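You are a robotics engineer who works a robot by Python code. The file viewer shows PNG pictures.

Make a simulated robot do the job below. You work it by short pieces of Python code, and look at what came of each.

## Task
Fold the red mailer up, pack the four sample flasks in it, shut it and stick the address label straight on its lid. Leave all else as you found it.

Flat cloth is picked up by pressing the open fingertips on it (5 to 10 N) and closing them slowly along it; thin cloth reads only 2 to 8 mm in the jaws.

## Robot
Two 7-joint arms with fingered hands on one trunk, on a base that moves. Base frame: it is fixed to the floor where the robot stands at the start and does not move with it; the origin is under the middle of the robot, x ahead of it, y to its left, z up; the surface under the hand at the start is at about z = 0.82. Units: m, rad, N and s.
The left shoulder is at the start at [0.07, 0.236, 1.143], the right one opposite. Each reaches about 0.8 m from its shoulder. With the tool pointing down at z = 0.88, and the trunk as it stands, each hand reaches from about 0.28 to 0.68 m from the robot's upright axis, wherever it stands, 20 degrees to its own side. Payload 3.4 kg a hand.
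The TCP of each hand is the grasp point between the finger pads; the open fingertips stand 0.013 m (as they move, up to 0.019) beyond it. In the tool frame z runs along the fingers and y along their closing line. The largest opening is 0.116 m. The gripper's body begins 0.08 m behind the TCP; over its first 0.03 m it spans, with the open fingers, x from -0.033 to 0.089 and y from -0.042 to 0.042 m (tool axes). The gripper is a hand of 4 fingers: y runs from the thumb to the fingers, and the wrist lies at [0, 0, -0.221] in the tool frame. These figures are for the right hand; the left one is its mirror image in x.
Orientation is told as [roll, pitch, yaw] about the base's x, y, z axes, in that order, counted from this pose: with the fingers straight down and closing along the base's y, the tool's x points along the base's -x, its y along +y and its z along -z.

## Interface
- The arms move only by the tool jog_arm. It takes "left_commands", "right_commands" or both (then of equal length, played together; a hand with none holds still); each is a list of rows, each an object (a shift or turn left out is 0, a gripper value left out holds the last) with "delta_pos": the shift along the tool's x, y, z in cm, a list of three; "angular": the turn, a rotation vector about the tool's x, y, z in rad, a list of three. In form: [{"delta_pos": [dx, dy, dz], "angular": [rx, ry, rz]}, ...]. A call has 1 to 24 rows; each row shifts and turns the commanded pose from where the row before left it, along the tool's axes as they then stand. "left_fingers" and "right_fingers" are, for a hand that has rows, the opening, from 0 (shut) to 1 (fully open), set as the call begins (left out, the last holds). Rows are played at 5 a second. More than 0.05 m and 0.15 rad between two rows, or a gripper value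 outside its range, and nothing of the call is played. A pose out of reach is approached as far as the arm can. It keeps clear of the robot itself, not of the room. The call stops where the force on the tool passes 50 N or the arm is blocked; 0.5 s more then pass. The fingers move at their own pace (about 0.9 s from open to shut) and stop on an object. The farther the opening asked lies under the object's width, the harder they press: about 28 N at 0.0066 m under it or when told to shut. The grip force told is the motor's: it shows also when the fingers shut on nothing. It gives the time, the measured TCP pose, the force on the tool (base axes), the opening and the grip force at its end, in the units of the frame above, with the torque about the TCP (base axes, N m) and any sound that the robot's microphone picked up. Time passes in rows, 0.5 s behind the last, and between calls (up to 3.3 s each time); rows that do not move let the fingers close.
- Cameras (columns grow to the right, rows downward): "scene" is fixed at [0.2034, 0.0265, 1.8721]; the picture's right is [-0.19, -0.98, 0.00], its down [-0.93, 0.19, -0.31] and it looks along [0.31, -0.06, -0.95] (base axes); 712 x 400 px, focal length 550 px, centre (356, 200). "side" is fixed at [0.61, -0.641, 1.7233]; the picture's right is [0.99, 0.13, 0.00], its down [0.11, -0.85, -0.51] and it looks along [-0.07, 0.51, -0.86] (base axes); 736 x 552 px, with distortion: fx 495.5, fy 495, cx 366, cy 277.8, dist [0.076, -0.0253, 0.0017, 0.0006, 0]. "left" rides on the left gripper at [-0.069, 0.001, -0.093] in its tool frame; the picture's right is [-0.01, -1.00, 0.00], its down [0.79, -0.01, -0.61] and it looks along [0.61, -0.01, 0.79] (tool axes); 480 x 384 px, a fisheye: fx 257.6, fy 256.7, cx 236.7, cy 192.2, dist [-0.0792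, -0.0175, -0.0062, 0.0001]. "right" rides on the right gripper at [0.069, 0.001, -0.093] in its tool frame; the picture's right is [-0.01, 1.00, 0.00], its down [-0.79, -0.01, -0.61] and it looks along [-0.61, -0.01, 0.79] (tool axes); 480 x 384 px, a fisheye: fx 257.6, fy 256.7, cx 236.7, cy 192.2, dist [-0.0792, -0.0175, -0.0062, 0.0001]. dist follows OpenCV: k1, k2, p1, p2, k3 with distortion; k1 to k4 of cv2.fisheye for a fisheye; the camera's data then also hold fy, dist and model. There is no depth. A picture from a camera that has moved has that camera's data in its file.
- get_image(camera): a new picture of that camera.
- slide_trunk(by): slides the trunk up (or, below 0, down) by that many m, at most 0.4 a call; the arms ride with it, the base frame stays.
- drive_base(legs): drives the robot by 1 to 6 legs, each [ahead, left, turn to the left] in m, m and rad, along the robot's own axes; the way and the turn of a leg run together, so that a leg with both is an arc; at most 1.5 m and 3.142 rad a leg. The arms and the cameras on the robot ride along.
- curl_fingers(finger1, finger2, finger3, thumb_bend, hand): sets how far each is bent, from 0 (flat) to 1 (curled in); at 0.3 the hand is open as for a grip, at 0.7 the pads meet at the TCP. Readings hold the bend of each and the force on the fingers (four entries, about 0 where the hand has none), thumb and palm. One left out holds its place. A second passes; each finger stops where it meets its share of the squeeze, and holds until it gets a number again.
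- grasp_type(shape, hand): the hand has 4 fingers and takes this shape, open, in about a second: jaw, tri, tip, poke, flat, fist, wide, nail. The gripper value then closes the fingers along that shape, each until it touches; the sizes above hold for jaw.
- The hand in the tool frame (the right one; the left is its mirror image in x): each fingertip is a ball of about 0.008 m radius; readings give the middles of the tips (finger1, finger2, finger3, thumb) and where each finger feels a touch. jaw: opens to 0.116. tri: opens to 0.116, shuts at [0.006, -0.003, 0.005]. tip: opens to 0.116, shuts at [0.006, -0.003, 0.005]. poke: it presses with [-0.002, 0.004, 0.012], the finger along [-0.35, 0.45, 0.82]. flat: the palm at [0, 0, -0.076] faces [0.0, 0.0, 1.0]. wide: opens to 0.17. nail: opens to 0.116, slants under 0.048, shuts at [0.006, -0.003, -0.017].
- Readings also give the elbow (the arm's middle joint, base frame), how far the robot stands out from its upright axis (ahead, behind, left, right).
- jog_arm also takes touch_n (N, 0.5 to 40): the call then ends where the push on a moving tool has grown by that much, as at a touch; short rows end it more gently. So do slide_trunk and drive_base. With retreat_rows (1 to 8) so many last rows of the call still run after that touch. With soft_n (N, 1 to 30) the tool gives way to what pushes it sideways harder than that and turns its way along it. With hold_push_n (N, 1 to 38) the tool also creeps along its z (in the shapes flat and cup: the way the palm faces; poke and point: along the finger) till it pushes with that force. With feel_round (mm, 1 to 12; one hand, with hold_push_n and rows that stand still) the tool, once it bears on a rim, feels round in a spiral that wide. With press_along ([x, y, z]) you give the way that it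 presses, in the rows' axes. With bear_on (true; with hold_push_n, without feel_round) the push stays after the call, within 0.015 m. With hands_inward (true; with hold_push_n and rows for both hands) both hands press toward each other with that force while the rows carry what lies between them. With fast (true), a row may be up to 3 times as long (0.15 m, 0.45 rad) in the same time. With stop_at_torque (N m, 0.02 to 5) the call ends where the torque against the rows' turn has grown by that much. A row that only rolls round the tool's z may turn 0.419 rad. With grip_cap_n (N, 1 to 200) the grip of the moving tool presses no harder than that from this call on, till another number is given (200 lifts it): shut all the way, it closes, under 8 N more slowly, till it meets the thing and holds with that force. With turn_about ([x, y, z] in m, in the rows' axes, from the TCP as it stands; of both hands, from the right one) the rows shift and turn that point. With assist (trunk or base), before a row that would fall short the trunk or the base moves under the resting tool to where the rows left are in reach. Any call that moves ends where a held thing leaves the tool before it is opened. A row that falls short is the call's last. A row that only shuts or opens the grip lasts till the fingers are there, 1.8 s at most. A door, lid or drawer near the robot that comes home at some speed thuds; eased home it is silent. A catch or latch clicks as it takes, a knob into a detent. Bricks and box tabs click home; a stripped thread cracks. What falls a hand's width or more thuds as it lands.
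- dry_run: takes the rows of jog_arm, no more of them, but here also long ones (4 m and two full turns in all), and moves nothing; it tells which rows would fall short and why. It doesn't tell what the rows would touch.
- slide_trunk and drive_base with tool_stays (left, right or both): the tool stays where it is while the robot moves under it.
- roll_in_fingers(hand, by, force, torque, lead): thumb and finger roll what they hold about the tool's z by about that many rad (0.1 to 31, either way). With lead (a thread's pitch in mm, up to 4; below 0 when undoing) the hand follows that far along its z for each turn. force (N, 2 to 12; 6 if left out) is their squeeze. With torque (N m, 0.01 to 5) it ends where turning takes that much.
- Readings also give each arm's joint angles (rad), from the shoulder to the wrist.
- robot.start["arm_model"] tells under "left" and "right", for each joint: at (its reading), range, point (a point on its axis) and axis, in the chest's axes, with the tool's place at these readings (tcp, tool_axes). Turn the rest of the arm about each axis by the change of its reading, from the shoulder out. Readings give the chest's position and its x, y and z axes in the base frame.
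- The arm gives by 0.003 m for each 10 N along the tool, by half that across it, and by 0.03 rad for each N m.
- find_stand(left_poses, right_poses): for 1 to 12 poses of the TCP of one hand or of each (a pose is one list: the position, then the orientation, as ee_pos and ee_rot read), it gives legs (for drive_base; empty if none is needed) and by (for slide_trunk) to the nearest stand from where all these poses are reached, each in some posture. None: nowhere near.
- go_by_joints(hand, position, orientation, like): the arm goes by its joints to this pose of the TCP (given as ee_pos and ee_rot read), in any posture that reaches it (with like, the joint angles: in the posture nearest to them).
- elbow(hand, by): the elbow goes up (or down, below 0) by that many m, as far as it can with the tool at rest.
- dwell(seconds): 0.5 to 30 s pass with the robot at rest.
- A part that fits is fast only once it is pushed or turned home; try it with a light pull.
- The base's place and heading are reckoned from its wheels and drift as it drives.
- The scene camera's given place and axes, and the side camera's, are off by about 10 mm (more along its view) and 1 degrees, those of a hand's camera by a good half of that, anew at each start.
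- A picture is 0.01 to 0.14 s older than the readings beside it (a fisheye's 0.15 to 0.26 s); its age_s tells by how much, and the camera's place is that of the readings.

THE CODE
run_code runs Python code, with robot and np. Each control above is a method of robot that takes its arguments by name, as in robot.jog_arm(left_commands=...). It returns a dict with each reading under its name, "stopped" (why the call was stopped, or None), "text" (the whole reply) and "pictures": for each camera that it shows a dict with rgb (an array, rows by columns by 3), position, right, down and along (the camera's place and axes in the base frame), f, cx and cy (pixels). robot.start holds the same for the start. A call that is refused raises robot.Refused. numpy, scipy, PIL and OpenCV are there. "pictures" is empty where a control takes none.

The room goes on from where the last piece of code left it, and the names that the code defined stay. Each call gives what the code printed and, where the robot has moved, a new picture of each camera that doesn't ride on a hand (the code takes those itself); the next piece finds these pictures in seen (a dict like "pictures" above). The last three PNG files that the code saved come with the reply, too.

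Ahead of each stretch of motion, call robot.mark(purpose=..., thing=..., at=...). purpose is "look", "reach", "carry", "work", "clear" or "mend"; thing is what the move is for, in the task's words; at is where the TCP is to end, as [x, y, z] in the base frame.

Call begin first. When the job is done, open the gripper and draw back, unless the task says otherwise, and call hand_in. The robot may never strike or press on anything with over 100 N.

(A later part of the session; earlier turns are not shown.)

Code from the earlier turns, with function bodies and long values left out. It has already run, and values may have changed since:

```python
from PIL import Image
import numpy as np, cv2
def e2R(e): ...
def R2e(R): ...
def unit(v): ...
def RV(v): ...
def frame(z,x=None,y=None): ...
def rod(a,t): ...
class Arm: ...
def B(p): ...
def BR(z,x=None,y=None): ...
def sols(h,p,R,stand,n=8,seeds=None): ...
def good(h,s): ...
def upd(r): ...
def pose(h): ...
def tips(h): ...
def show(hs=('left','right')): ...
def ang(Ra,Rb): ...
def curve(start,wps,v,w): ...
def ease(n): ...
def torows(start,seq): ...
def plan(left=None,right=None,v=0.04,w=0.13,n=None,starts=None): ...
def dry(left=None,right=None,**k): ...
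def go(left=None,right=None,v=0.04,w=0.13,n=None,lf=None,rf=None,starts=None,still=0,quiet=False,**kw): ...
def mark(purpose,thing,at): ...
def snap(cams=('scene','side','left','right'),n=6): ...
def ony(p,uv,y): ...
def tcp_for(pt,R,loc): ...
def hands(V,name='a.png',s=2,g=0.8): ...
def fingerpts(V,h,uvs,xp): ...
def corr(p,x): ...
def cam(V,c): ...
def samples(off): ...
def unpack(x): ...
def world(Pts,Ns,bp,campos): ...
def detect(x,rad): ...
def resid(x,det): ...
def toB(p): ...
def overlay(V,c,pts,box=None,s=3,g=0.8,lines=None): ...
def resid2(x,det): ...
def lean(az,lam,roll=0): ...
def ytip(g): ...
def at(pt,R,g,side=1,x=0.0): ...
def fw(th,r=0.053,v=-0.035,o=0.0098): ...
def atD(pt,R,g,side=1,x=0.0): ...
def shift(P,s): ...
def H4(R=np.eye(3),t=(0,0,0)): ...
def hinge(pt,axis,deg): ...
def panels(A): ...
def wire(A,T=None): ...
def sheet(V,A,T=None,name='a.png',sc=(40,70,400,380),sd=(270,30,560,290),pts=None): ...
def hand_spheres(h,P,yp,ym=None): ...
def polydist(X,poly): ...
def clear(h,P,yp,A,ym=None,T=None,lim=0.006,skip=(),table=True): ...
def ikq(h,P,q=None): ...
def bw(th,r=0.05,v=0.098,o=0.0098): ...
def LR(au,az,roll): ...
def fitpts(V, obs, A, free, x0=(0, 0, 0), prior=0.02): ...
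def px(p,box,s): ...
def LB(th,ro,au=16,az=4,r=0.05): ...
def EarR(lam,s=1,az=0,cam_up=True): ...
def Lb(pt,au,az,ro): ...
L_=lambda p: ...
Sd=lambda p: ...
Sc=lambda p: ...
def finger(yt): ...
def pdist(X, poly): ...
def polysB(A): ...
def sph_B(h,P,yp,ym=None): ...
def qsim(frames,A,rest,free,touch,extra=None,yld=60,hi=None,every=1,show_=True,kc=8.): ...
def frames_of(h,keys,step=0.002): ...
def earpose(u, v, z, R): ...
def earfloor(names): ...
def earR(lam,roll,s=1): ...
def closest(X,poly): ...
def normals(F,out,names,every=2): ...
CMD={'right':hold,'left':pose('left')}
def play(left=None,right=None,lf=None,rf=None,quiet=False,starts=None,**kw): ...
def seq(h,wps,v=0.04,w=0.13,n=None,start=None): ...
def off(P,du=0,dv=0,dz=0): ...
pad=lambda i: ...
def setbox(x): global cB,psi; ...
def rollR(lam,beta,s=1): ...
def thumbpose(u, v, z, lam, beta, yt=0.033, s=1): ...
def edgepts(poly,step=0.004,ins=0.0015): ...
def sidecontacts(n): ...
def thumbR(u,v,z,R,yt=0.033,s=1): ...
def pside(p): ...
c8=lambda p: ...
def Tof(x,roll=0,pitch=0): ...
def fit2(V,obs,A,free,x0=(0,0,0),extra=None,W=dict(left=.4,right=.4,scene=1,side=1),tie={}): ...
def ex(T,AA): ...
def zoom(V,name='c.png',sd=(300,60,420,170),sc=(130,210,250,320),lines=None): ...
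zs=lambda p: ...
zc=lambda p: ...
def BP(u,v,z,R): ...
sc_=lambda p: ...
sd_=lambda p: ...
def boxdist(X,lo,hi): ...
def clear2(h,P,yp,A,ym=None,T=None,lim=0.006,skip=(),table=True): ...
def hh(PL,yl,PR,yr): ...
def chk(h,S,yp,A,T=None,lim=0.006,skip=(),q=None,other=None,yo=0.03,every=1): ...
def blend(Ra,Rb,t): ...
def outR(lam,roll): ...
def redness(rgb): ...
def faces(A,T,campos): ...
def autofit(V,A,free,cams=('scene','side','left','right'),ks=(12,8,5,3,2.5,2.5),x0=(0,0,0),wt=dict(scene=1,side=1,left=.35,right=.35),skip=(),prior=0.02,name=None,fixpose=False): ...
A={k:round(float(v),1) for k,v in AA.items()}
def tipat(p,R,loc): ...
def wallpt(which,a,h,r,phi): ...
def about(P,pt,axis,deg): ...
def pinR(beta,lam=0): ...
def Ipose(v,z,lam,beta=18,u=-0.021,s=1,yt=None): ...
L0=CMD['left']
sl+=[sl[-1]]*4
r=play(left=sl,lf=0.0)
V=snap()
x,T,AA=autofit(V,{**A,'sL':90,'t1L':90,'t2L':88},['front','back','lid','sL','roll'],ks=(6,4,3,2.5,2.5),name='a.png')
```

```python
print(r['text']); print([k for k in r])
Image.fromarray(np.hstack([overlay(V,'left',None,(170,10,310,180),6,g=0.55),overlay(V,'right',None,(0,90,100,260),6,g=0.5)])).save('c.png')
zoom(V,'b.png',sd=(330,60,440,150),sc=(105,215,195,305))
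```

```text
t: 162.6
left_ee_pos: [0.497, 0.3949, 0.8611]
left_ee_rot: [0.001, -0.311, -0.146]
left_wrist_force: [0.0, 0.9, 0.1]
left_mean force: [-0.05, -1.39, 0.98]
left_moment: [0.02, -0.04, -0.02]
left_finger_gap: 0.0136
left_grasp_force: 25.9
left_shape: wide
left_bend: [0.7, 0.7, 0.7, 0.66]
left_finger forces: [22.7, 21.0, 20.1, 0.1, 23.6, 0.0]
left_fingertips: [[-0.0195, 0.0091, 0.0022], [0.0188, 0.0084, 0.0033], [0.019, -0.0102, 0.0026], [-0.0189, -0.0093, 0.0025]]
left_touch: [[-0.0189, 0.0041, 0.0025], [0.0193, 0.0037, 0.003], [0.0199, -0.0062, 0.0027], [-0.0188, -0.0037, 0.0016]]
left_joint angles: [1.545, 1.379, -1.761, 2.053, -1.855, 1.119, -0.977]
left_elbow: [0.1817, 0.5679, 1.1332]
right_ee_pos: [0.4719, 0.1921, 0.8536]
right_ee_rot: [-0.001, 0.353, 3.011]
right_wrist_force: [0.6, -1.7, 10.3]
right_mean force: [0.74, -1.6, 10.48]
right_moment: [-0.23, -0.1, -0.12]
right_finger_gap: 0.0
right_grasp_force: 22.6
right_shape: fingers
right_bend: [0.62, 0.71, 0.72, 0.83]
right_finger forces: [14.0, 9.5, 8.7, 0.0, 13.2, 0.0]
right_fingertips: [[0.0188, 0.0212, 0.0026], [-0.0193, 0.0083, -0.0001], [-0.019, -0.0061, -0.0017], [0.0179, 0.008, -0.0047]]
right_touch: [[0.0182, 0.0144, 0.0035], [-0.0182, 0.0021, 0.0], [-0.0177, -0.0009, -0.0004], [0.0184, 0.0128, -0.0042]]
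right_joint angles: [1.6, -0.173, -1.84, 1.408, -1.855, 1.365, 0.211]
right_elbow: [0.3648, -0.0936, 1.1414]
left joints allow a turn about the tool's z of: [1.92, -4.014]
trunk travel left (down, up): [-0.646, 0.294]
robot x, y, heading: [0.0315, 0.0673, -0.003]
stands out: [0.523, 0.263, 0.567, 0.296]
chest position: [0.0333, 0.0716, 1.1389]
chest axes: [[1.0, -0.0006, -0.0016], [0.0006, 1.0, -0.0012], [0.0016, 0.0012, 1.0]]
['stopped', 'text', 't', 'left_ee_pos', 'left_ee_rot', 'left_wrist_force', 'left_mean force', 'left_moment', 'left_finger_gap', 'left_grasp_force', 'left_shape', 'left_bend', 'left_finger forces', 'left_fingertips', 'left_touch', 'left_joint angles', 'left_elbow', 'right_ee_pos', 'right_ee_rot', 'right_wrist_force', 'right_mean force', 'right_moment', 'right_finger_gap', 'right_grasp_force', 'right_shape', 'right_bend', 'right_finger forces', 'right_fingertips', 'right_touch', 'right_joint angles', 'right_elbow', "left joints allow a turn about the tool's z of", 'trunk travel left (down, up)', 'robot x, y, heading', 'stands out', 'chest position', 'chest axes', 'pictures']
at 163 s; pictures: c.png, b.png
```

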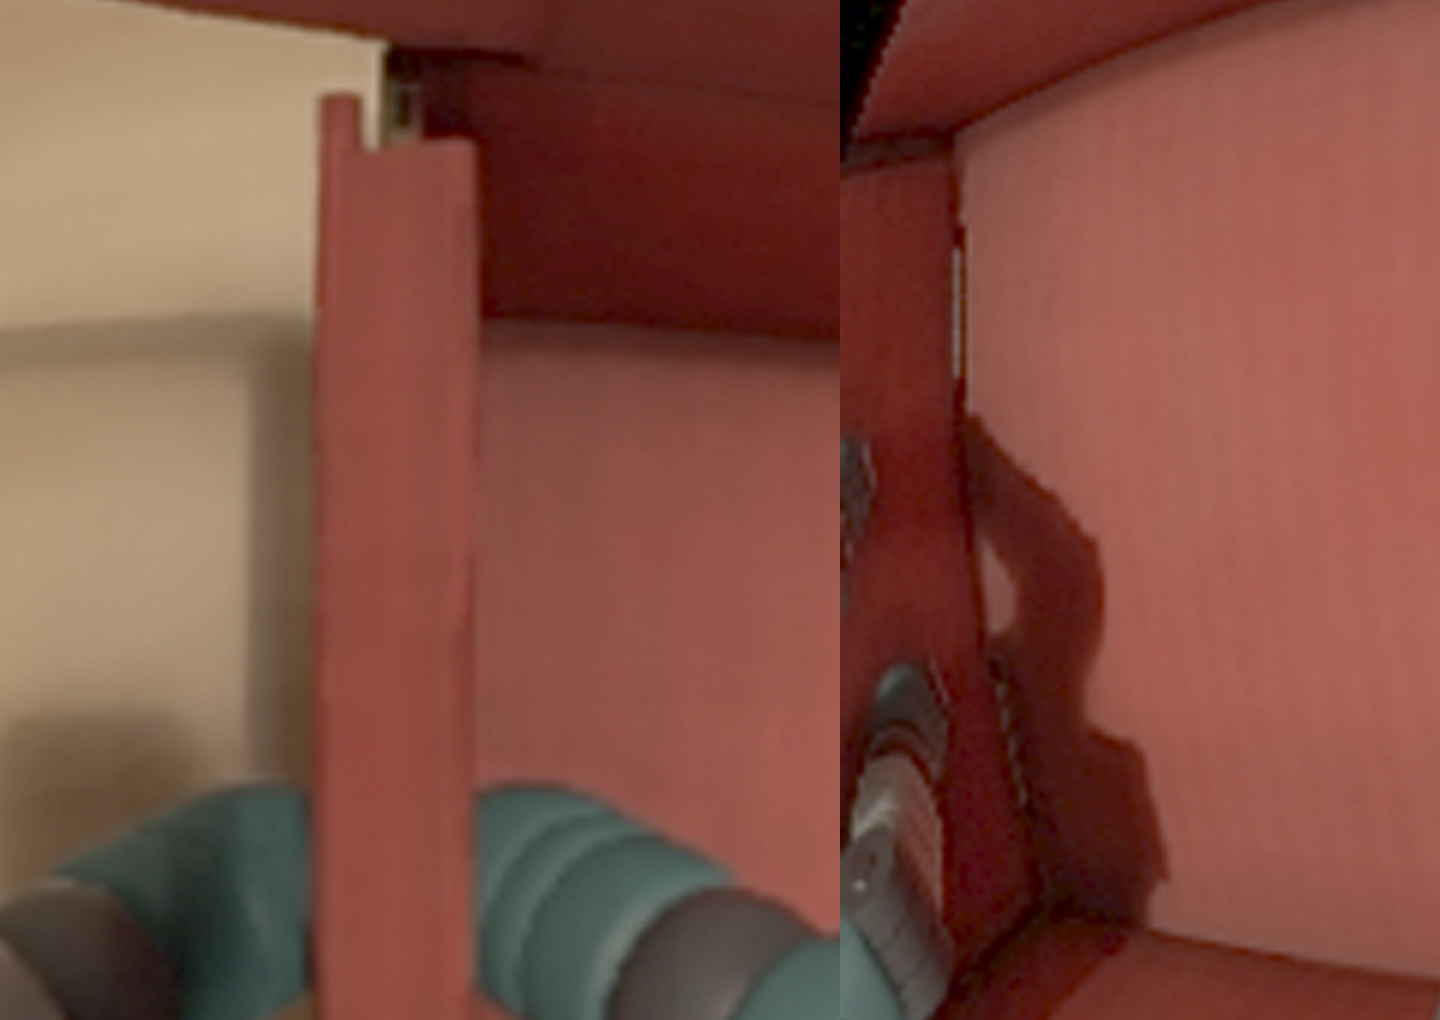

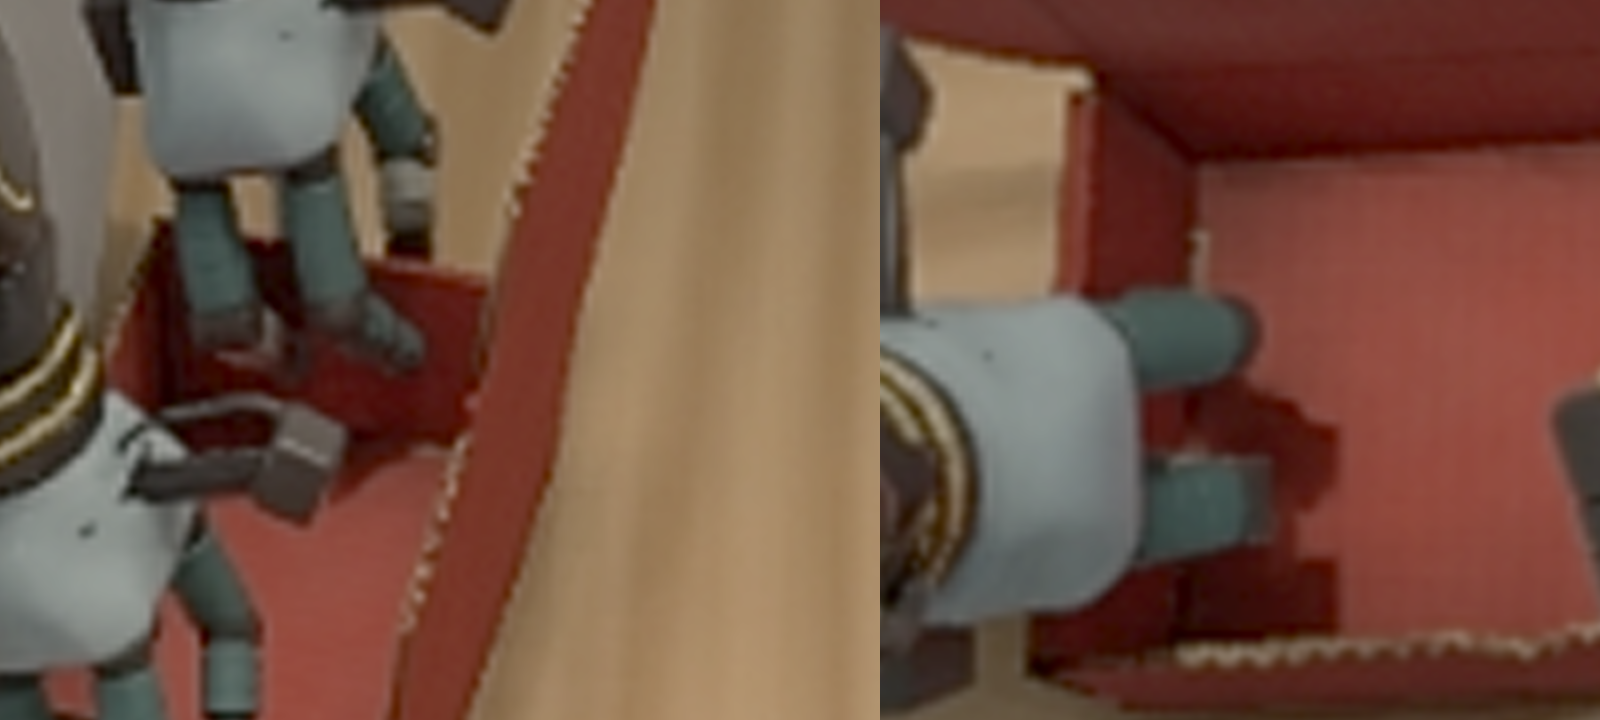

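```python
L0=CMD['left']
sl=[off(L0,0,-0.0003*i,-0.0015*i) for i in range(0,7)]
mark('work','red mailer (left inner wall)',sl[-1][0])
r=play(left=sl,grip_cap_n=8); show(('right',)); print(toB(tips('left')).round(4))
V=snap(); Image.fromarray(np.hstack([overlay(V,'left',None,(170,10,310,180),6,g=0.55),overlay(V,'right',None,(0,90,100,260),6,g=0.5)])).save('c.png')
zoom(V,'b.png',sd=(330,60,440,150),sc=(105,215,195,305))
```

```text
7 rows
t 164.4 stopped None base [0.0315, 0.0674, -0.003] chest [0.0303, 0.0709, 1.1389]
  left pos [0.498, 0.3938, 0.8582] rot [0.004, -0.319, -0.148] F [-0.9, 5.3, 15.6] M [0.05, -0.09, -0.05] gap 0.0137 gf 8.1 ff [8.4, 6.9, 1.8, 0.0, 8.0, 0.0]
     q [1.534, 1.375, -1.761, 2.049, -1.868, 1.107, -0.972] elbow [0.1811, 0.5694, 1.1333]
  > left_touch: [[-0.0184, 0.004, 0.0021], [0.0189, 0.0044, 0.0038], [0.0185, -0.0057, 0.0022], [-0.0191, -0.0059, 0.0025]]
  > right_touch: [[0.0184, 0.0152, 0.0031], [-0.0194, 0.0016, -0.0003], [-0.0179, -0.0014, 0.0002], [0.0186, 0.0136, -0.0034]]
  > left joints allow a turn about the tool's z of: [1.92, -3.84]
  > heard: click, click
t 164.4 stopped None base [0.0315, 0.0674, -0.003] chest [0.0303, 0.0709, 1.1389]
  right pos [0.4717, 0.1918, 0.8536] rot [-0.001, 0.352, 3.012] F [3.0, -1.0, 10.6] M [-0.18, -0.04, -0.07] gap 0.0 gf 23.2 ff [13.7, 9.3, 8.7, 0.0, 13.1, 0.0]
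     q [1.599, -0.173, -1.841, 1.405, -1.855, 1.363, 0.208] elbow [0.3648, -0.0936, 1.1414]
  > left_touch: [[-0.0184, 0.004, 0.0021], [0.0189, 0.0044, 0.0038], [0.0185, -0.0057, 0.0022], [-0.0191, -0.0059, 0.0025]]
  > right_touch: [[0.0184, 0.0152, 0.0031], [-0.0194, 0.0016, -0.0003], [-0.0179, -0.0014, 0.0002], [0.0186, 0.0136, -0.0034]]
  > left joints allow a turn about the tool's z of: [1.92, -3.84]
  > heard: click, click
[[ 0.0155  0.1168  0.0389]
 [-0.0201  0.1167  0.0269]
 [-0.0203  0.0948  0.0277]
 [ 0.0158  0.0958  0.0377]]
at 164 s; pictures: scene, side, c.png, b.png
```

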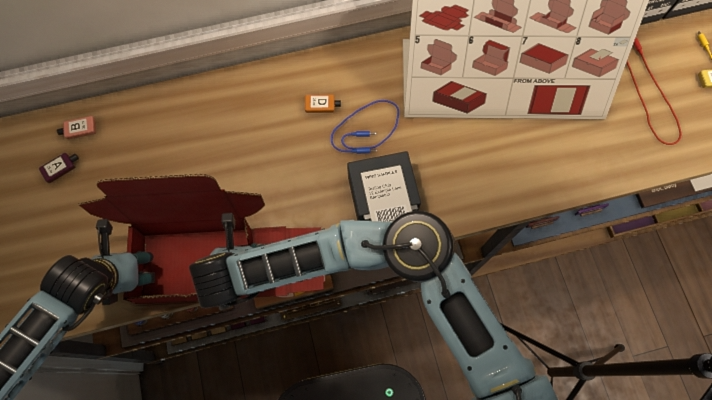

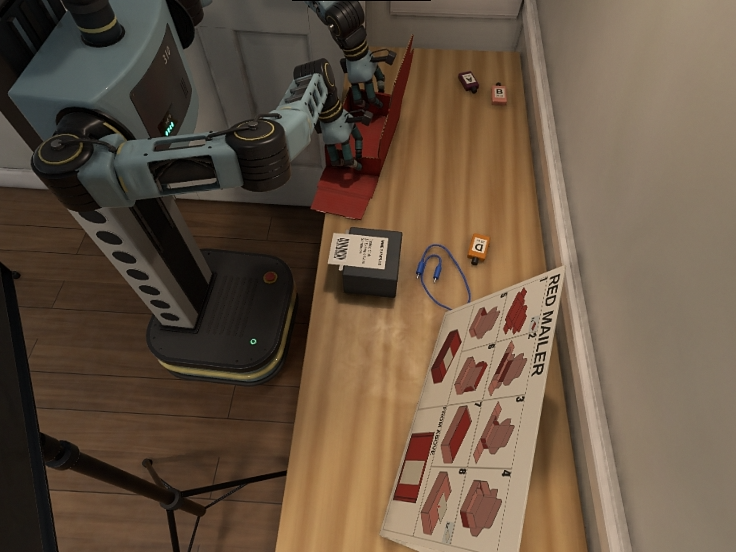

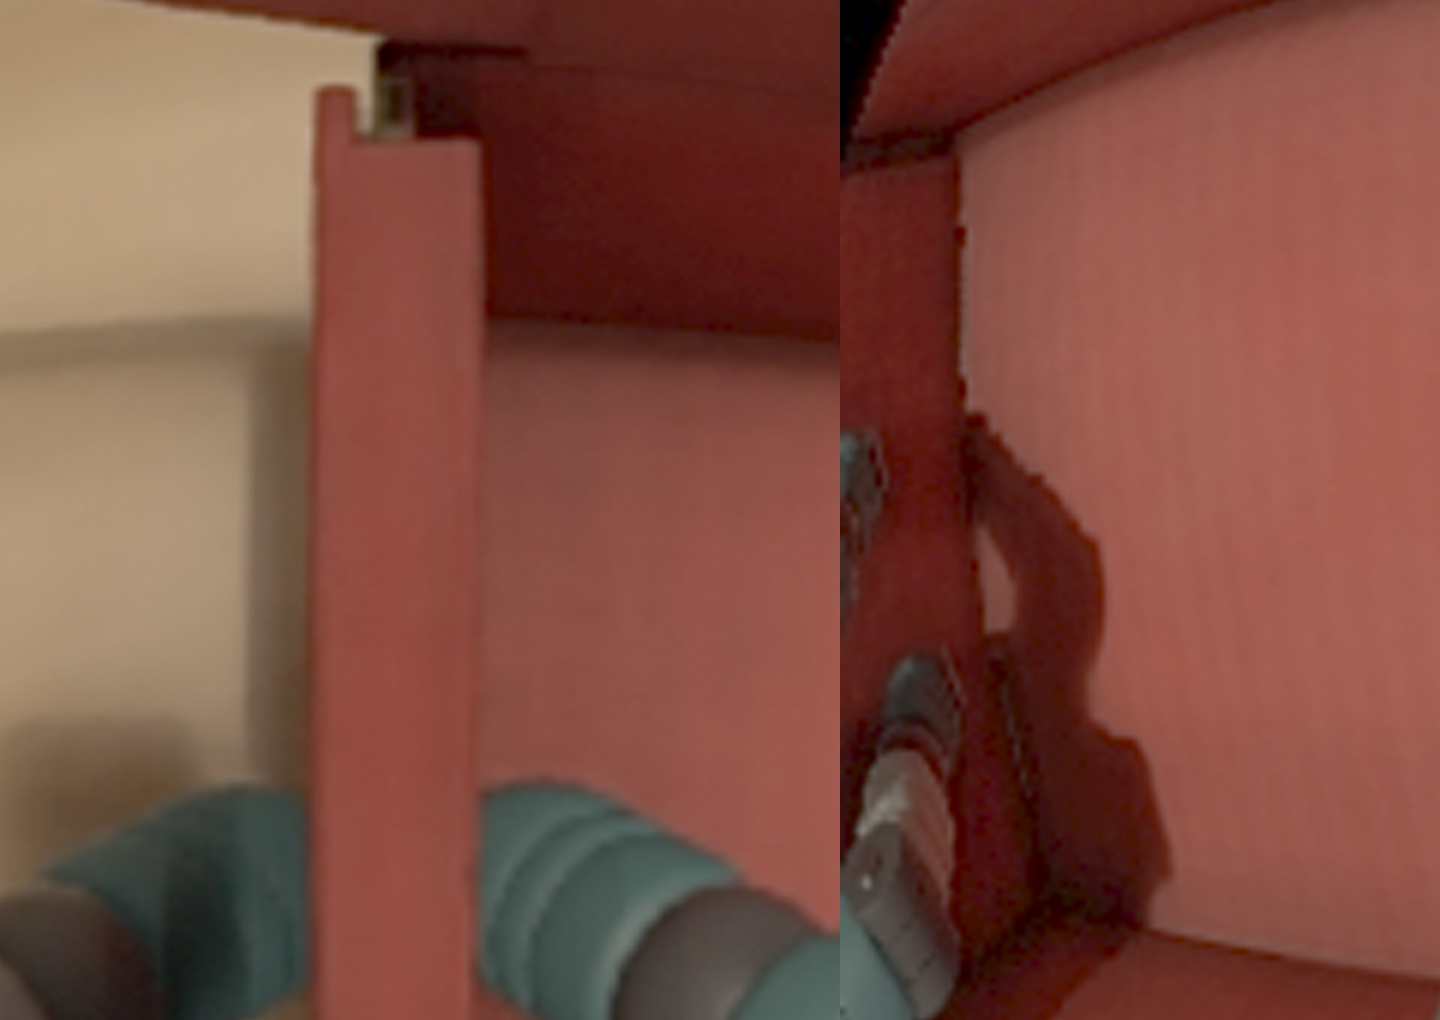

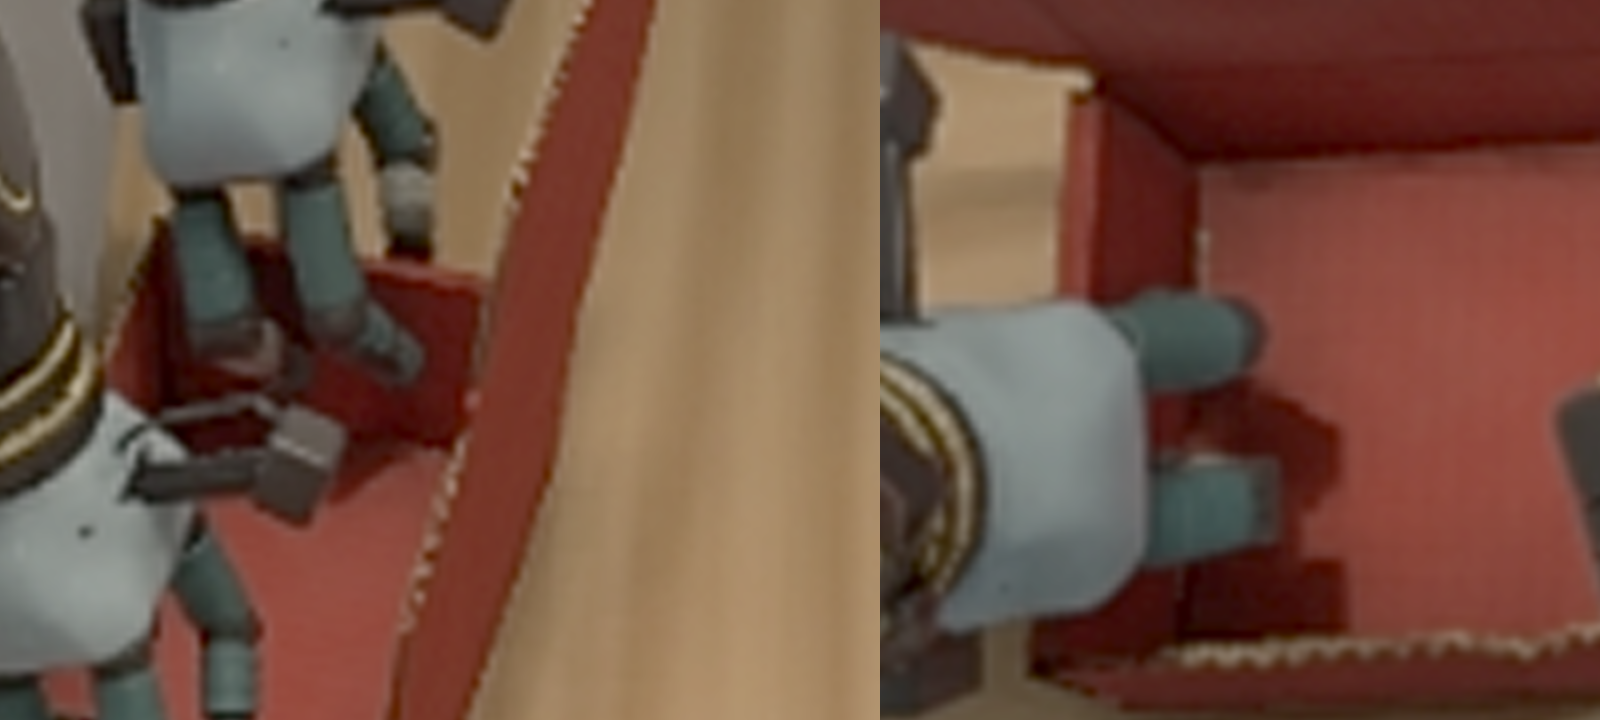

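```python
A.update(sL=90,t1L=90,t2L=90,eFL=90,eBL=90)
x,T,AA=autofit(V,A,['front','back','lid'],ks=(5,3,2.5)); setbox(x); A.update(front=87,back=85.5)
yo=0.028; NO=(-0.019,yo,0.004); FO=(0.019,yo,0.004)
R0=CMD['right']; print(toB(R0[0]))
Wa=[tipat((-0.024,-0.127,0.031),pinR(16,3),NO)]+[tipat(wallpt('front',87,0.033,0.04,ph),pinR(b,l),NO) for ph,b,l in((90,12,6),(115,8,8),(140,5,9),(157,4,9))]
sa=[off(R0,0,0,0.003),off(R0,0,0,0.006)]; sa+=seq('right',Wa,v=0.012,start=sa[-1])
q=chk('right',sa,yo,A,lim=0.012,skip=('eFR','eBR'),other=[pose('left')],yo=0.01); print()
Wb=[tipat((-0.042,-0.10,0.034),pinR(10,8),NO),tipat((-0.03,-0.135,0.032),pinR(18,7),NO),tipat((0.022,-0.14,0.044),pinR(28,7),FO)]
sb=seq('right',Wb,v=0.022,start=sa[-1]); q=chk('right',sb,yo,A,lim=0.012,skip=('eFR',),other=[pose('left')],yo=0.01,q=q); print()
Wc=[tipat(wallpt('back',85.5,0.045,0.04,ph),pinR(b,l),FO) for ph,b,l in((85,33,7),(115,37,8),(140,40,9),(157,42,9))]
sc=seq('right',Wc,v=0.012,start=sb[-1]); q=chk('right',sc,yo,{**A,'eFR':88},lim=0.012,skip=('eBR',),other=[pose('left')],yo=0.01,q=q)
```

```text
pose [-0.0008  0.0005  0.0059] {'front': 90.6, 'back': 85.6, 'lid': 0.0} n 957 med 0.34
box [0.4844 0.2882 0.823 ] -0.1425
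[ 0.00237204 -0.09714859  0.02911266]
0 [ 0.002 -0.097  0.032] e0 j4 1.39 j6 1.36 j7 0.19 el -0.09 |  | wrist/wrist:84
1 [ 0.002 -0.097  0.035] e0 j4 1.39 j6 1.37 j7 0.19 el -0.09 |  | wrist/wrist:84
2 [-0.004 -0.099  0.039] e0 j4 1.43 j6 1.36 j7 0.19 el -0.1 |  | wrist/wrist:92
3 [-0.008 -0.097  0.043] e0 j4 1.44 j6 1.34 j7 0.18 el -0.11 |  | wrist/wrist:97
4 [-0.01  -0.084  0.044] e0 j4 1.39 j6 1.32 j7 0.14 el -0.1 |  | thp/thp:90
5 [-0.012 -0.072  0.044] e0 j4 1.33 j6 1.31 j7 0.10 el -0.1 |  | thp/thp:80
6 [-0.014 -0.062  0.044] e0 j4 1.28 j6 1.30 j7 0.06 el -0.09 |  | thp/thp:71
7 [-0.02  -0.053  0.043] e0 j4 1.23 j6 1.29 j7 0.03 el -0.08 |  | thp/thp:63
8 [-0.029 -0.045  0.042] e0 j4 1.21 j6 1.30 j7 0.03 el -0.08 | f2d-front:11 f2p-front:11 f3d-front:12 | thp/thp:57
9 [-0.034 -0.042  0.042] e0 j4 1.20 j6 1.30 j7 0.03 el -0.08 | f2d-front:5 f2p-front:6 f2t-front:6 f3d-front:6 f3t-front:7 | thp/thp:55

0 [-0.031 -0.053  0.043] e0 j4 1.28 j6 1.30 j7 0.07 el -0.09 | f2d-front:8 f2p-front:9 f2t-front:10 f3d-front:9 f3t-front:11 | thp/thp:65
1 [-0.025 -0.071  0.045] e0 j4 1.38 j6 1.29 j7 0.14 el -0.1 | f1d-eBR:9 f1t-eBR:10 | thp/thp:82
2 [-0.019 -0.092  0.045] e0 j4 1.51 j6 1.29 j7 0.22 el -0.12 | f1d-eBR:9 f1t-eBR:2 | f3p/f3p:101
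3 [-0.013 -0.108  0.045] e0 j4 1.59 j6 1.30 j7 0.29 el -0.13 |  | f3p/f3p:115
4 [-0.004 -0.112  0.044] e0 j4 1.64 j6 1.30 j7 0.39 el -0.13 |  | f3p/f3p:117
5 [ 0.003 -0.112  0.042] e0 j4 1.64 j6 1.31 j7 0.43 el -0.12 |  | f3p/f3p:116

0 [ 0.006 -0.105  0.042] e0 j4 1.61 j6 1.31 j7 0.44 el -0.11 |  | f3p/f3p:110
1 [ 0.009 -0.094  0.043] e0 j4 1.56 j6 1.31 j7 0.44 el -0.1 | f2d-eFR:8 f2t-eFR:3 | f3p/f3p:99
2 [ 0.012 -0.083  0.043] e0 j4 1.51 j6 1.32 j7 0.45 el -0.09 | f2d-eFR:-3 f2p-eFR:12 f2t-eFR:-3 | f3p/f3p:87
3 [ 0.014 -0.071  0.043] e0 j4 1.46 j6 1.32 j7 0.47 el -0.08 | f2d-eFR:-8 f2p-eFR:1 f2t-eFR:5 | f3p/f3p:76
4 [ 0.017 -0.06   0.042] e0 j4 1.41 j6 1.32 j7 0.49 el -0.07 | f2d-eFR:-10 f2p-eFR:-8 | f3p/f3p:65
5 [ 0.023 -0.051  0.041] e0 j4 1.36 j6 1.31 j7 0.50 el -0.06 | f2d-eFR:0 f2p-eFR:-4 | f3p/f3p:56
6 [ 0.032 -0.043  0.04 ] e0 j4 1.30 j6 1.30 j7 0.50 el -0.05 | f2t-floor:12 block-front:10 f1t-back:11 f2d-eFR:8 f2p-eFR:4 | thp/f3p:49
7 [ 0.038 -0.04   0.039] e0 j4 1.27 j6 1.29 j7 0.49 el -0.04 | f2t-floor:11 block-front:10 f1t-back:5 tht-back:6 tht-lid:10 f2p-eFR:8 | thp/f3p:45
at 164 s; pictures: none, as the robot has not moved
```

```python
L0=CMD['left']
mark('work','red mailer (front right ear)',sa[-1][0])
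r=play(left=[off(L0,0,0.001,0.0005)],right=sa[:6],lf=0.0,rf=0.345,grip_cap_n=22,quiet=True); print(r['stopped'])
if not r['stopped']: r=play(right=sa[6:],touch_n=6)
show(); print(toB(tips('right')).round(4))
V=snap(); x,T,AA=autofit(V,{**A,'eFR':168,'eBR':75},['front','back','lid'],ks=(5,3,2.5),name='a.png')
```

```text
None
4 rows
t 168.2 stopped None base [0.0315, 0.0673, -0.003] chest [0.0312, 0.0707, 1.1392]
  right pos [0.4433, 0.2511, 0.8636] rot [-0.157, 0.068, 2.992] F [2.3, -1.1, 0.7] M [0.0, 0.04, 0.13] gap 0.0401 gf 0.1 ff [0.1, 2.1, 0.0, 0.0, 0.0, 0.1]
     q [1.503, -0.227, -1.689, 1.222, -1.674, 1.299, 0.042] elbow [0.3611, -0.0786, 1.1178]
  > left_touch: [[-0.0189, 0.004, 0.002], [0.0187, 0.0039, 0.0021], [0.0188, -0.0058, 0.002], [-0.0192, -0.0066, 0.0027]]
  > right_touch: [-, [-0.0257, 0.0389, -0.0198], -, -]
  > right joints allow a turn about the tool's z of: [2.967, -2.967]
t 168.2 stopped None base [0.0315, 0.0673, -0.003] chest [0.0312, 0.0707, 1.1392]
  left pos [0.4977, 0.3935, 0.8568] rot [0.003, -0.317, -0.149] F [-1.5, 5.0, 13.7] M [0.07, -0.05, -0.18] gap 0.0139 gf 22.0 ff [20.3, 19.8, 13.2, 0.1, 21.7, 0.1]
     q [1.534, 1.375, -1.763, 2.051, -1.869, 1.107, -0.972] elbow [0.1832, 0.5683, 1.1313]
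  right pos [0.4433, 0.2511, 0.8636] rot [-0.157, 0.068, 2.992] F [2.3, -1.1, 0.7] M [0.0, 0.04, 0.13] gap 0.0401 gf 0.1 ff [0.1, 2.1, 0.0, 0.0, 0.0, 0.1]
     q [1.503, -0.227, -1.689, 1.222, -1.674, 1.299, 0.042] elbow [0.3611, -0.0786, 1.1178]
  > left_touch: [[-0.0189, 0.004, 0.002], [0.0187, 0.0039, 0.0021], [0.0188, -0.0058, 0.002], [-0.0192, -0.0066, 0.0027]]
  > right_touch: [-, [-0.0257, 0.0389, -0.0198], -, -]
  > right joints allow a turn about the tool's z of: [2.967, -2.967]
[[-0.0162 -0.0712  0.0327]
 [-0.0538 -0.0692  0.031 ]
 [-0.0541 -0.0148  0.0385]
 [-0.017  -0.0155  0.042 ]]
pose [-0.0008 -0.001  -0.0046] {'front': 90.2, 'back': 85.3, 'lid': 0.5} n 906 med 0.3
at 168 s; pictures: scene, side, a.png, h_a.png
```

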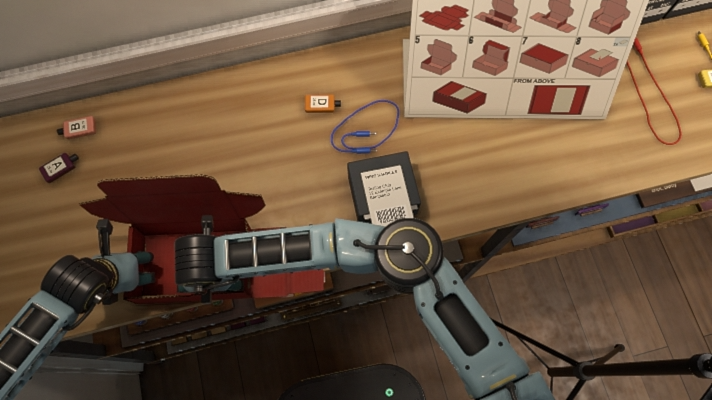

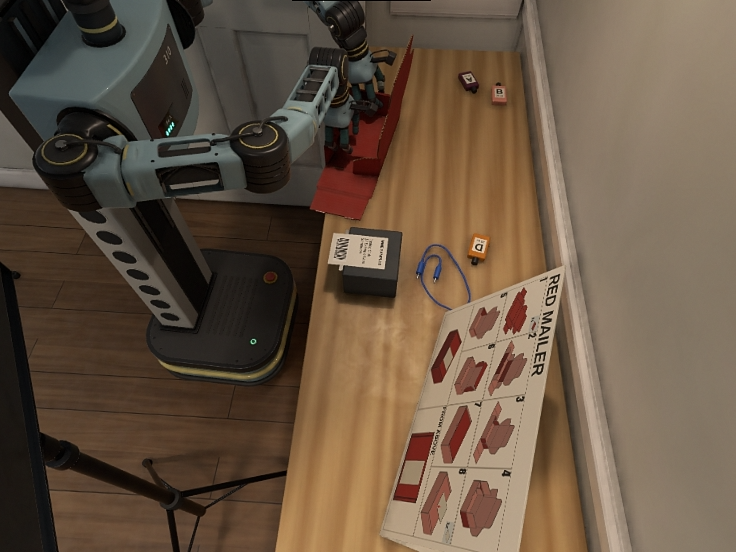

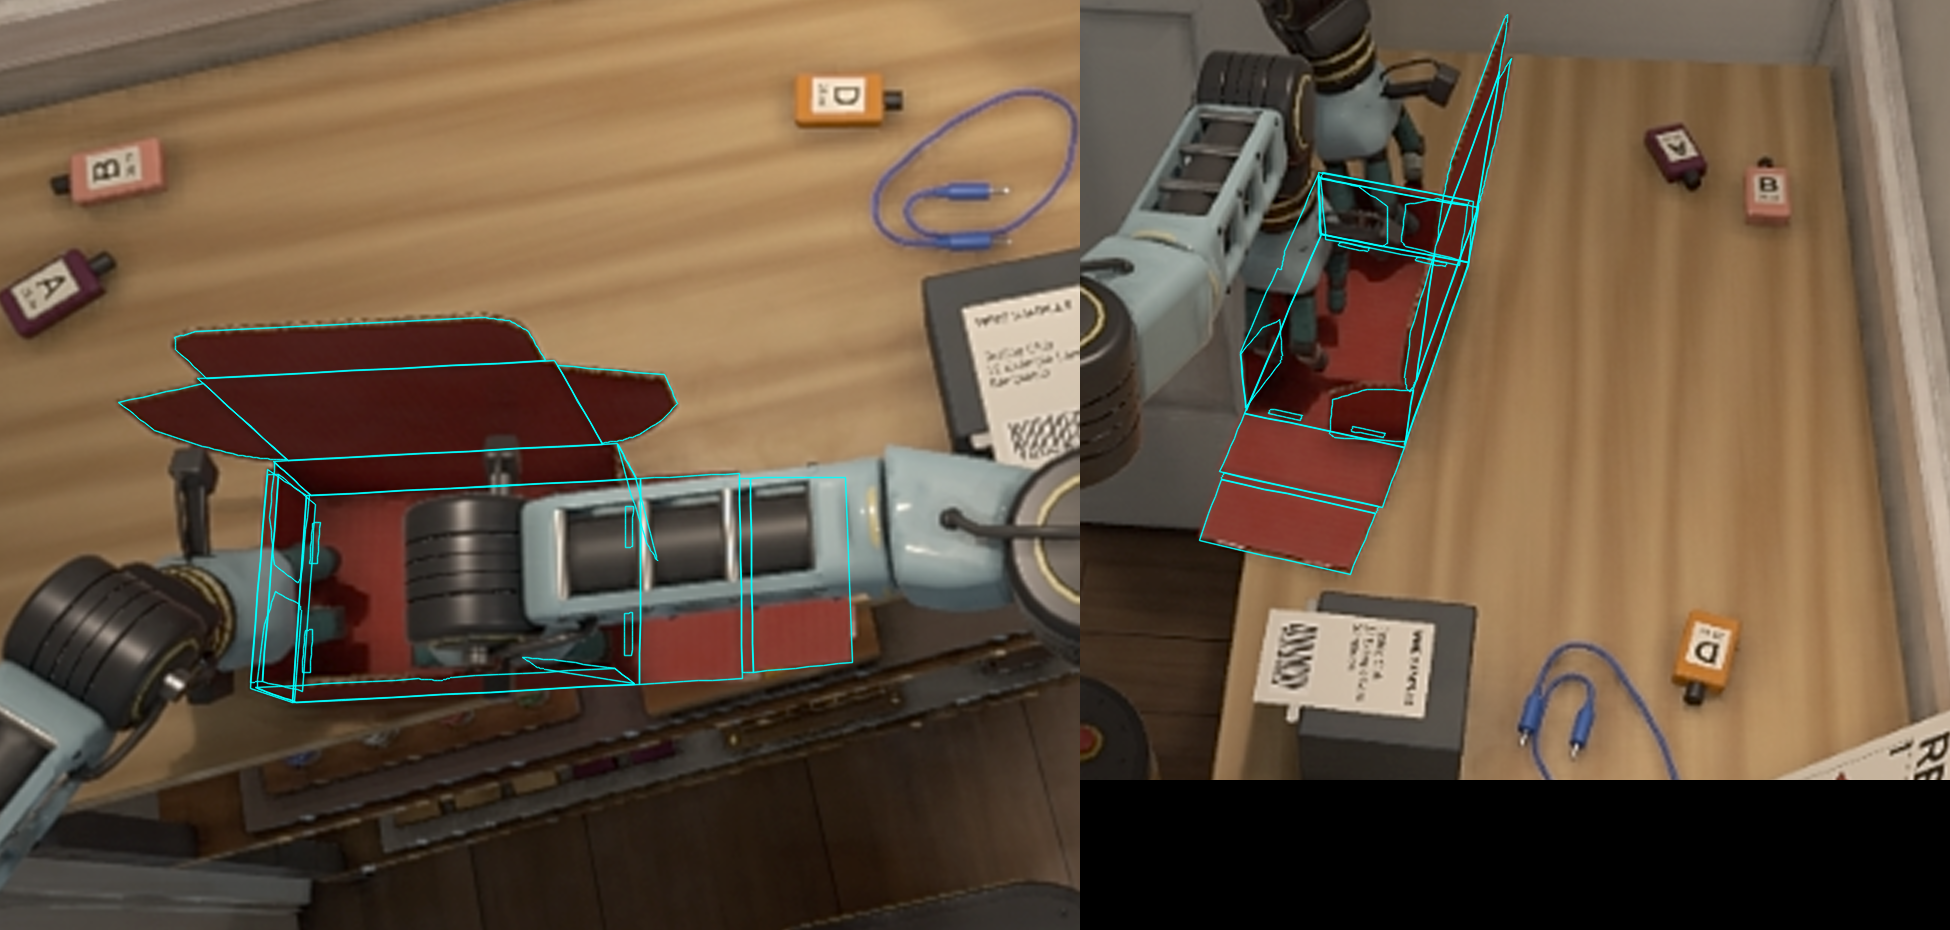

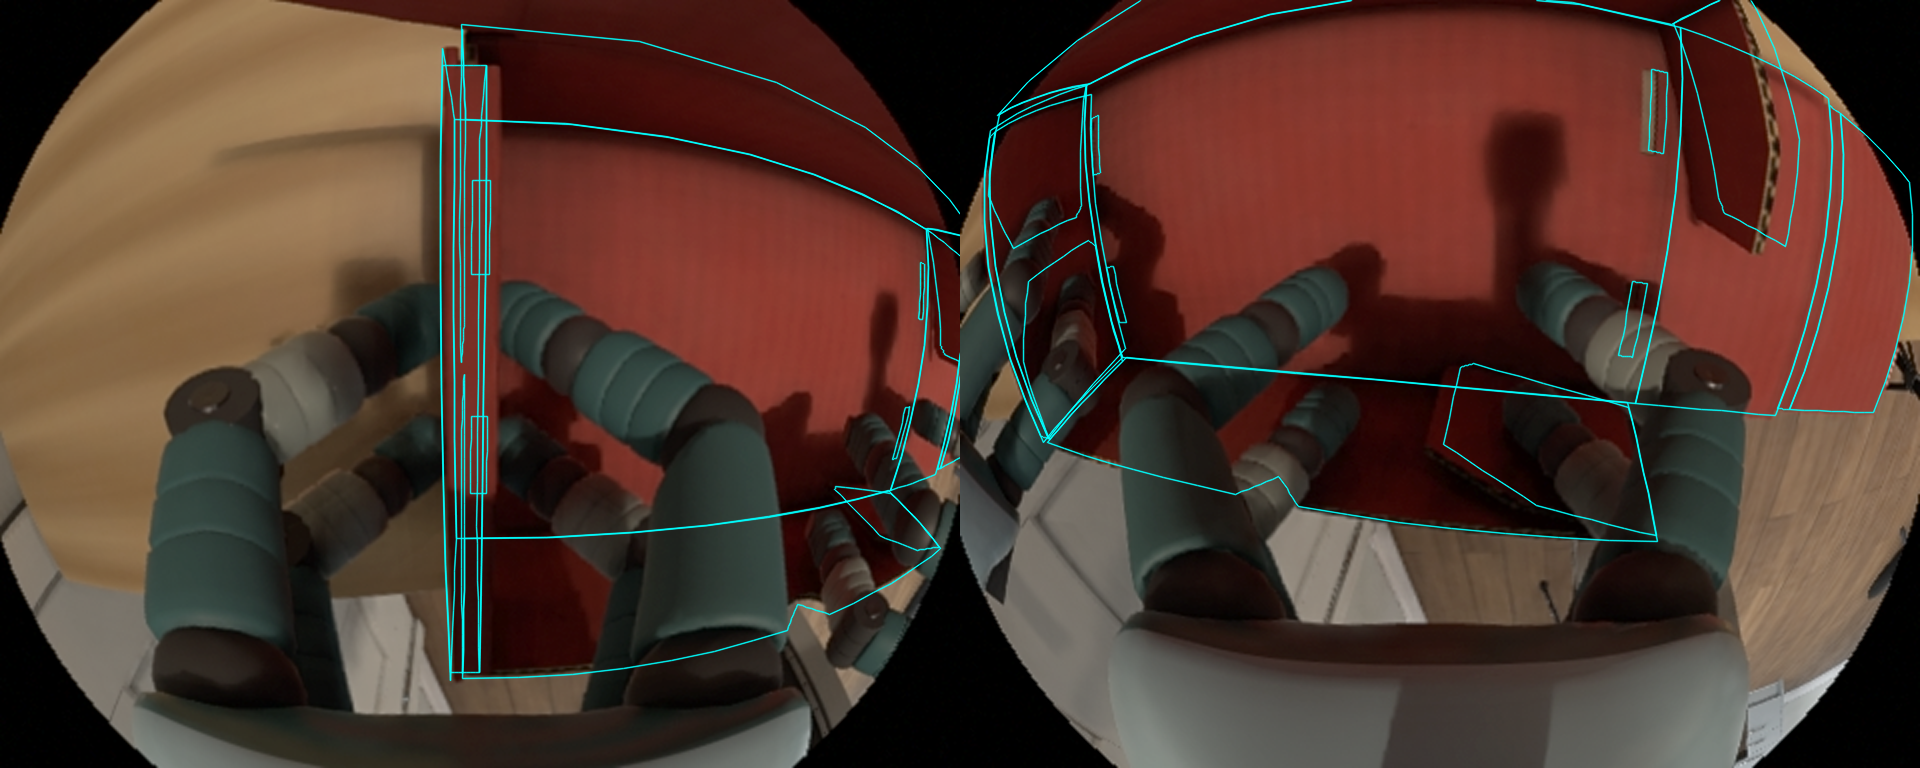

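```python
setbox(x); A.update(front=90,back=85.3,lid=0.3,eFR=172)
ims=[]
for e in (75,80,85):
    L=wire({**A,'eBR':e}); ims.append(overlay(V,'right',None,(320,0,440,150),5,g=0.6,lines=[L['eBR'],L['slotR1'],L['floor']]))
Image.fromarray(np.hstack(ims)).save('c.png')
ims=[]
for e in (75,80,85):
    L=wire({**A,'eBR':e}); ims.append(overlay(V,'side',None,(335,145,395,190),10,g=0.6,lines=[L['eBR']]))
Image.fromarray(np.hstack(ims)).save('b.png')
```

```text
box [0.4835 0.2873 0.823 ] -0.1471
at 168 s; pictures: c.png, b.png
```

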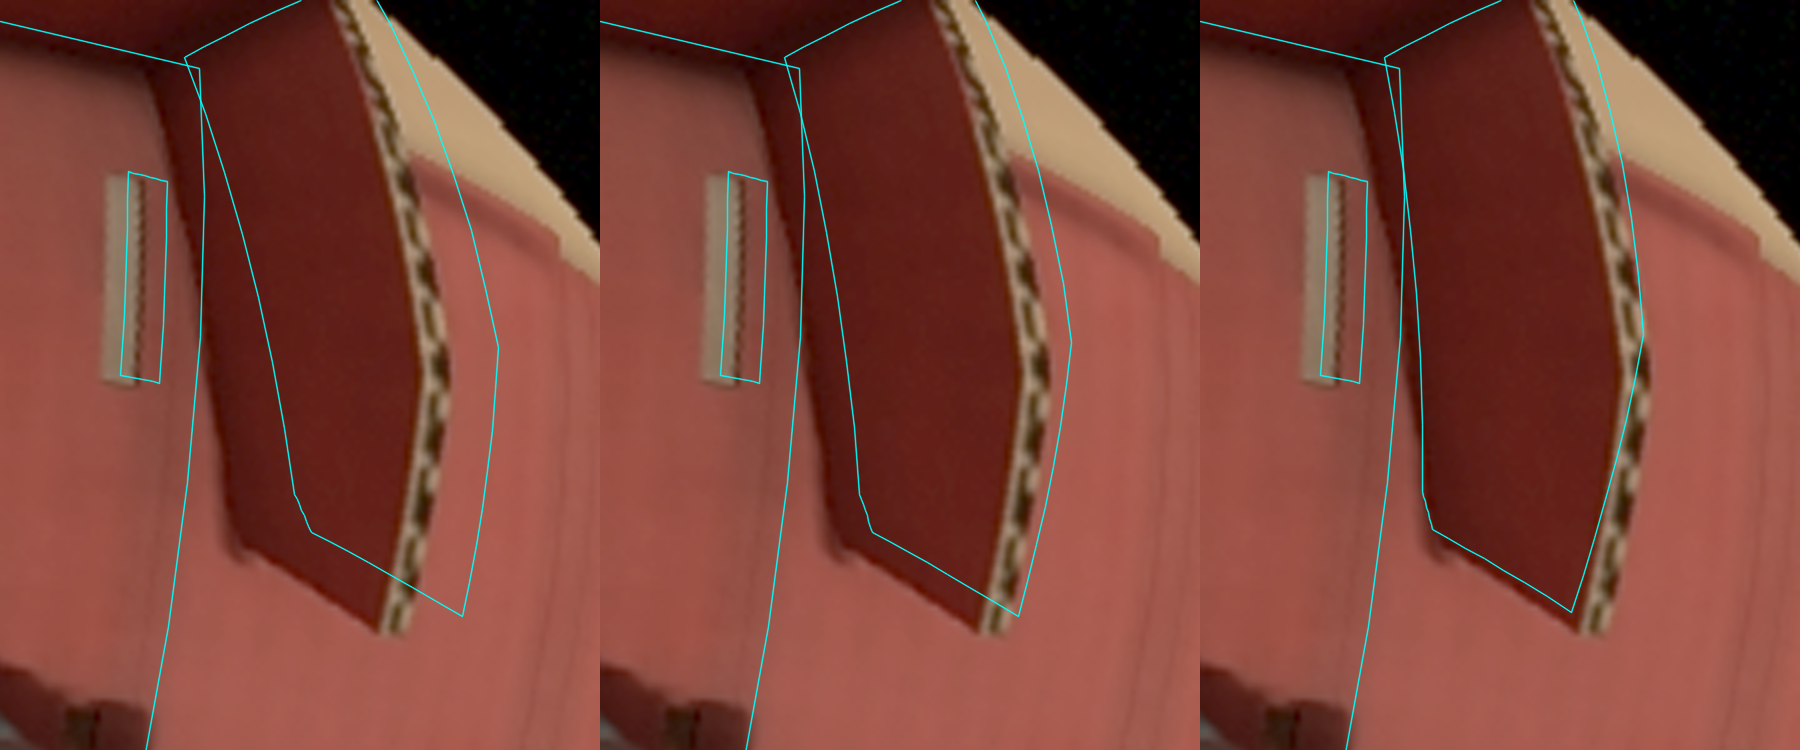

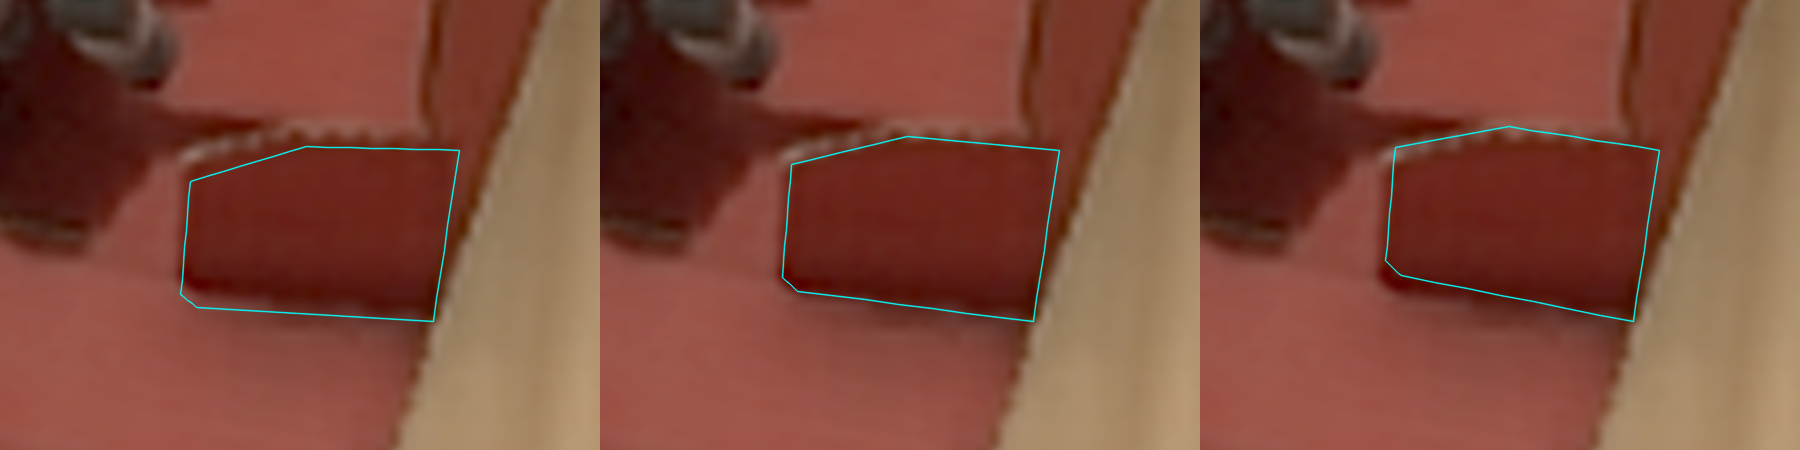

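```python
A.update(eBR=78)
Wb=[tipat((-0.043,-0.10,0.034),pinR(10,8),NO),tipat((-0.031,-0.133,0.032),pinR(18,7),NO),tipat((0.022,-0.138,0.044),pinR(28,7),FO)]
Wc=[tipat(wallpt('back',85.3,0.045,0.04,ph),pinR(b,l),FO) for ph,b,l in((85,33,7),(115,37,8),(140,40,9),(156,42,9))]
sb=seq('right',Wb+Wc,v=0.016)
q=chk('right',sb,yo,{**A,'eFR':88},lim=0.008,skip=('eFR',),other=[pose('left')],yo=0.01)
mark('work','red mailer (back right ear)',sb[-1][0])
r=play(right=sb); print(toB(tips('right')).round(4))
V=snap(); x,T,AA=autofit(V,{**A,'eFR':90,'eBR':168},['front','back','lid'],ks=(5,3,2.5),name='a.png')
```

```text
0 [-0.031 -0.05   0.043] e0 j4 1.27 j6 1.30 j7 0.07 el -0.08 | f2d-front:4 f2p-front:6 f2t-front:8 f3d-front:5 f3t-front:8 | thp/thp:64
1 [-0.027 -0.065  0.045] e0 j4 1.36 j6 1.30 j7 0.13 el -0.1 | f2d-front:8 | thp/thp:77
2 [-0.023 -0.08   0.045] e0 j4 1.45 j6 1.30 j7 0.19 el -0.11 | f1d-eBR:8 | thp/thp:91
3 [-0.019 -0.097  0.045] e0 j4 1.55 j6 1.30 j7 0.26 el -0.12 | f1t-eBR:2 | f3p/f3p:106
4 [-0.013 -0.107  0.045] e0 j4 1.61 j6 1.30 j7 0.32 el -0.13 | f1t-eBR:7 | f3p/f3p:115
5 [ 0.    -0.11   0.042] e0 j4 1.63 j6 1.31 j7 0.42 el -0.12 |  | f3p/f3p:116
6 [ 0.008 -0.103  0.042] e0 j4 1.61 j6 1.31 j7 0.45 el -0.11 | f1t-eBR:7 | f3p/f3p:109
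7 [ 0.012 -0.085  0.043] e0 j4 1.53 j6 1.32 j7 0.46 el -0.09 | f1d-eBR:-6 f1t-eBR:-9 f2d-eBR:8 f2t-eBR:4 | f3p/f3p:91
8 [ 0.015 -0.07   0.043] e0 j4 1.46 j6 1.33 j7 0.48 el -0.08 | f1d-eBR:-1 f1t-eBR:6 | f3p/f3p:75
9 [ 0.019 -0.056  0.042] e0 j4 1.40 j6 1.32 j7 0.50 el -0.06 |  | f3p/f3p:62
10 [ 0.03  -0.045  0.041] e0 j4 1.32 j6 1.30 j7 0.51 el -0.05 |  | thp/f3p:52
11 [ 0.038 -0.04   0.039] e0 j4 1.28 j6 1.30 j7 0.51 el -0.05 | f1t-back:6 tht-back:7 | thp/f3p:46
12 rows
t 171.9 stopped None base [0.0315, 0.0673, -0.003] chest [0.0307, 0.0708, 1.1392]
  right pos [0.5147, 0.2442, 0.8602] rot [-0.214, 0.717, 2.852] F [-0.6, -1.4, 1.1] M [-0.02, 0.0, -0.04] gap 0.0395 gf 0.0 ff [0.8, 0.5, 0.0, 0.0, 0.0, 0.0]
     q [1.588, -0.36, -1.97, 1.285, -2.213, 1.297, 0.513] elbow [0.3482, -0.0449, 1.1325]
  > left_touch: [[-0.0189, 0.0043, 0.0023], [0.019, 0.0034, 0.0022], [0.019, -0.006, 0.0022], [-0.0186, -0.0058, 0.0033]]
  > right_touch: [[0.023, 0.0292, 0.0141], [-0.0271, 0.0402, -0.0506], -, -]
  > right joints allow a turn about the tool's z of: [2.793, -3.491]
[[ 0.0552 -0.0659  0.0416]
 [ 0.026  -0.0629  0.0177]
 [ 0.0264 -0.0086  0.0253]
 [ 0.0536 -0.013   0.0505]]
pose [ 0.001  -0.0005  0.0077] {'front': 90.0, 'back': 85.4, 'lid': 0.4} n 940 med 0.31
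at 172 s; pictures: scene, side, a.png, h_a.png
```

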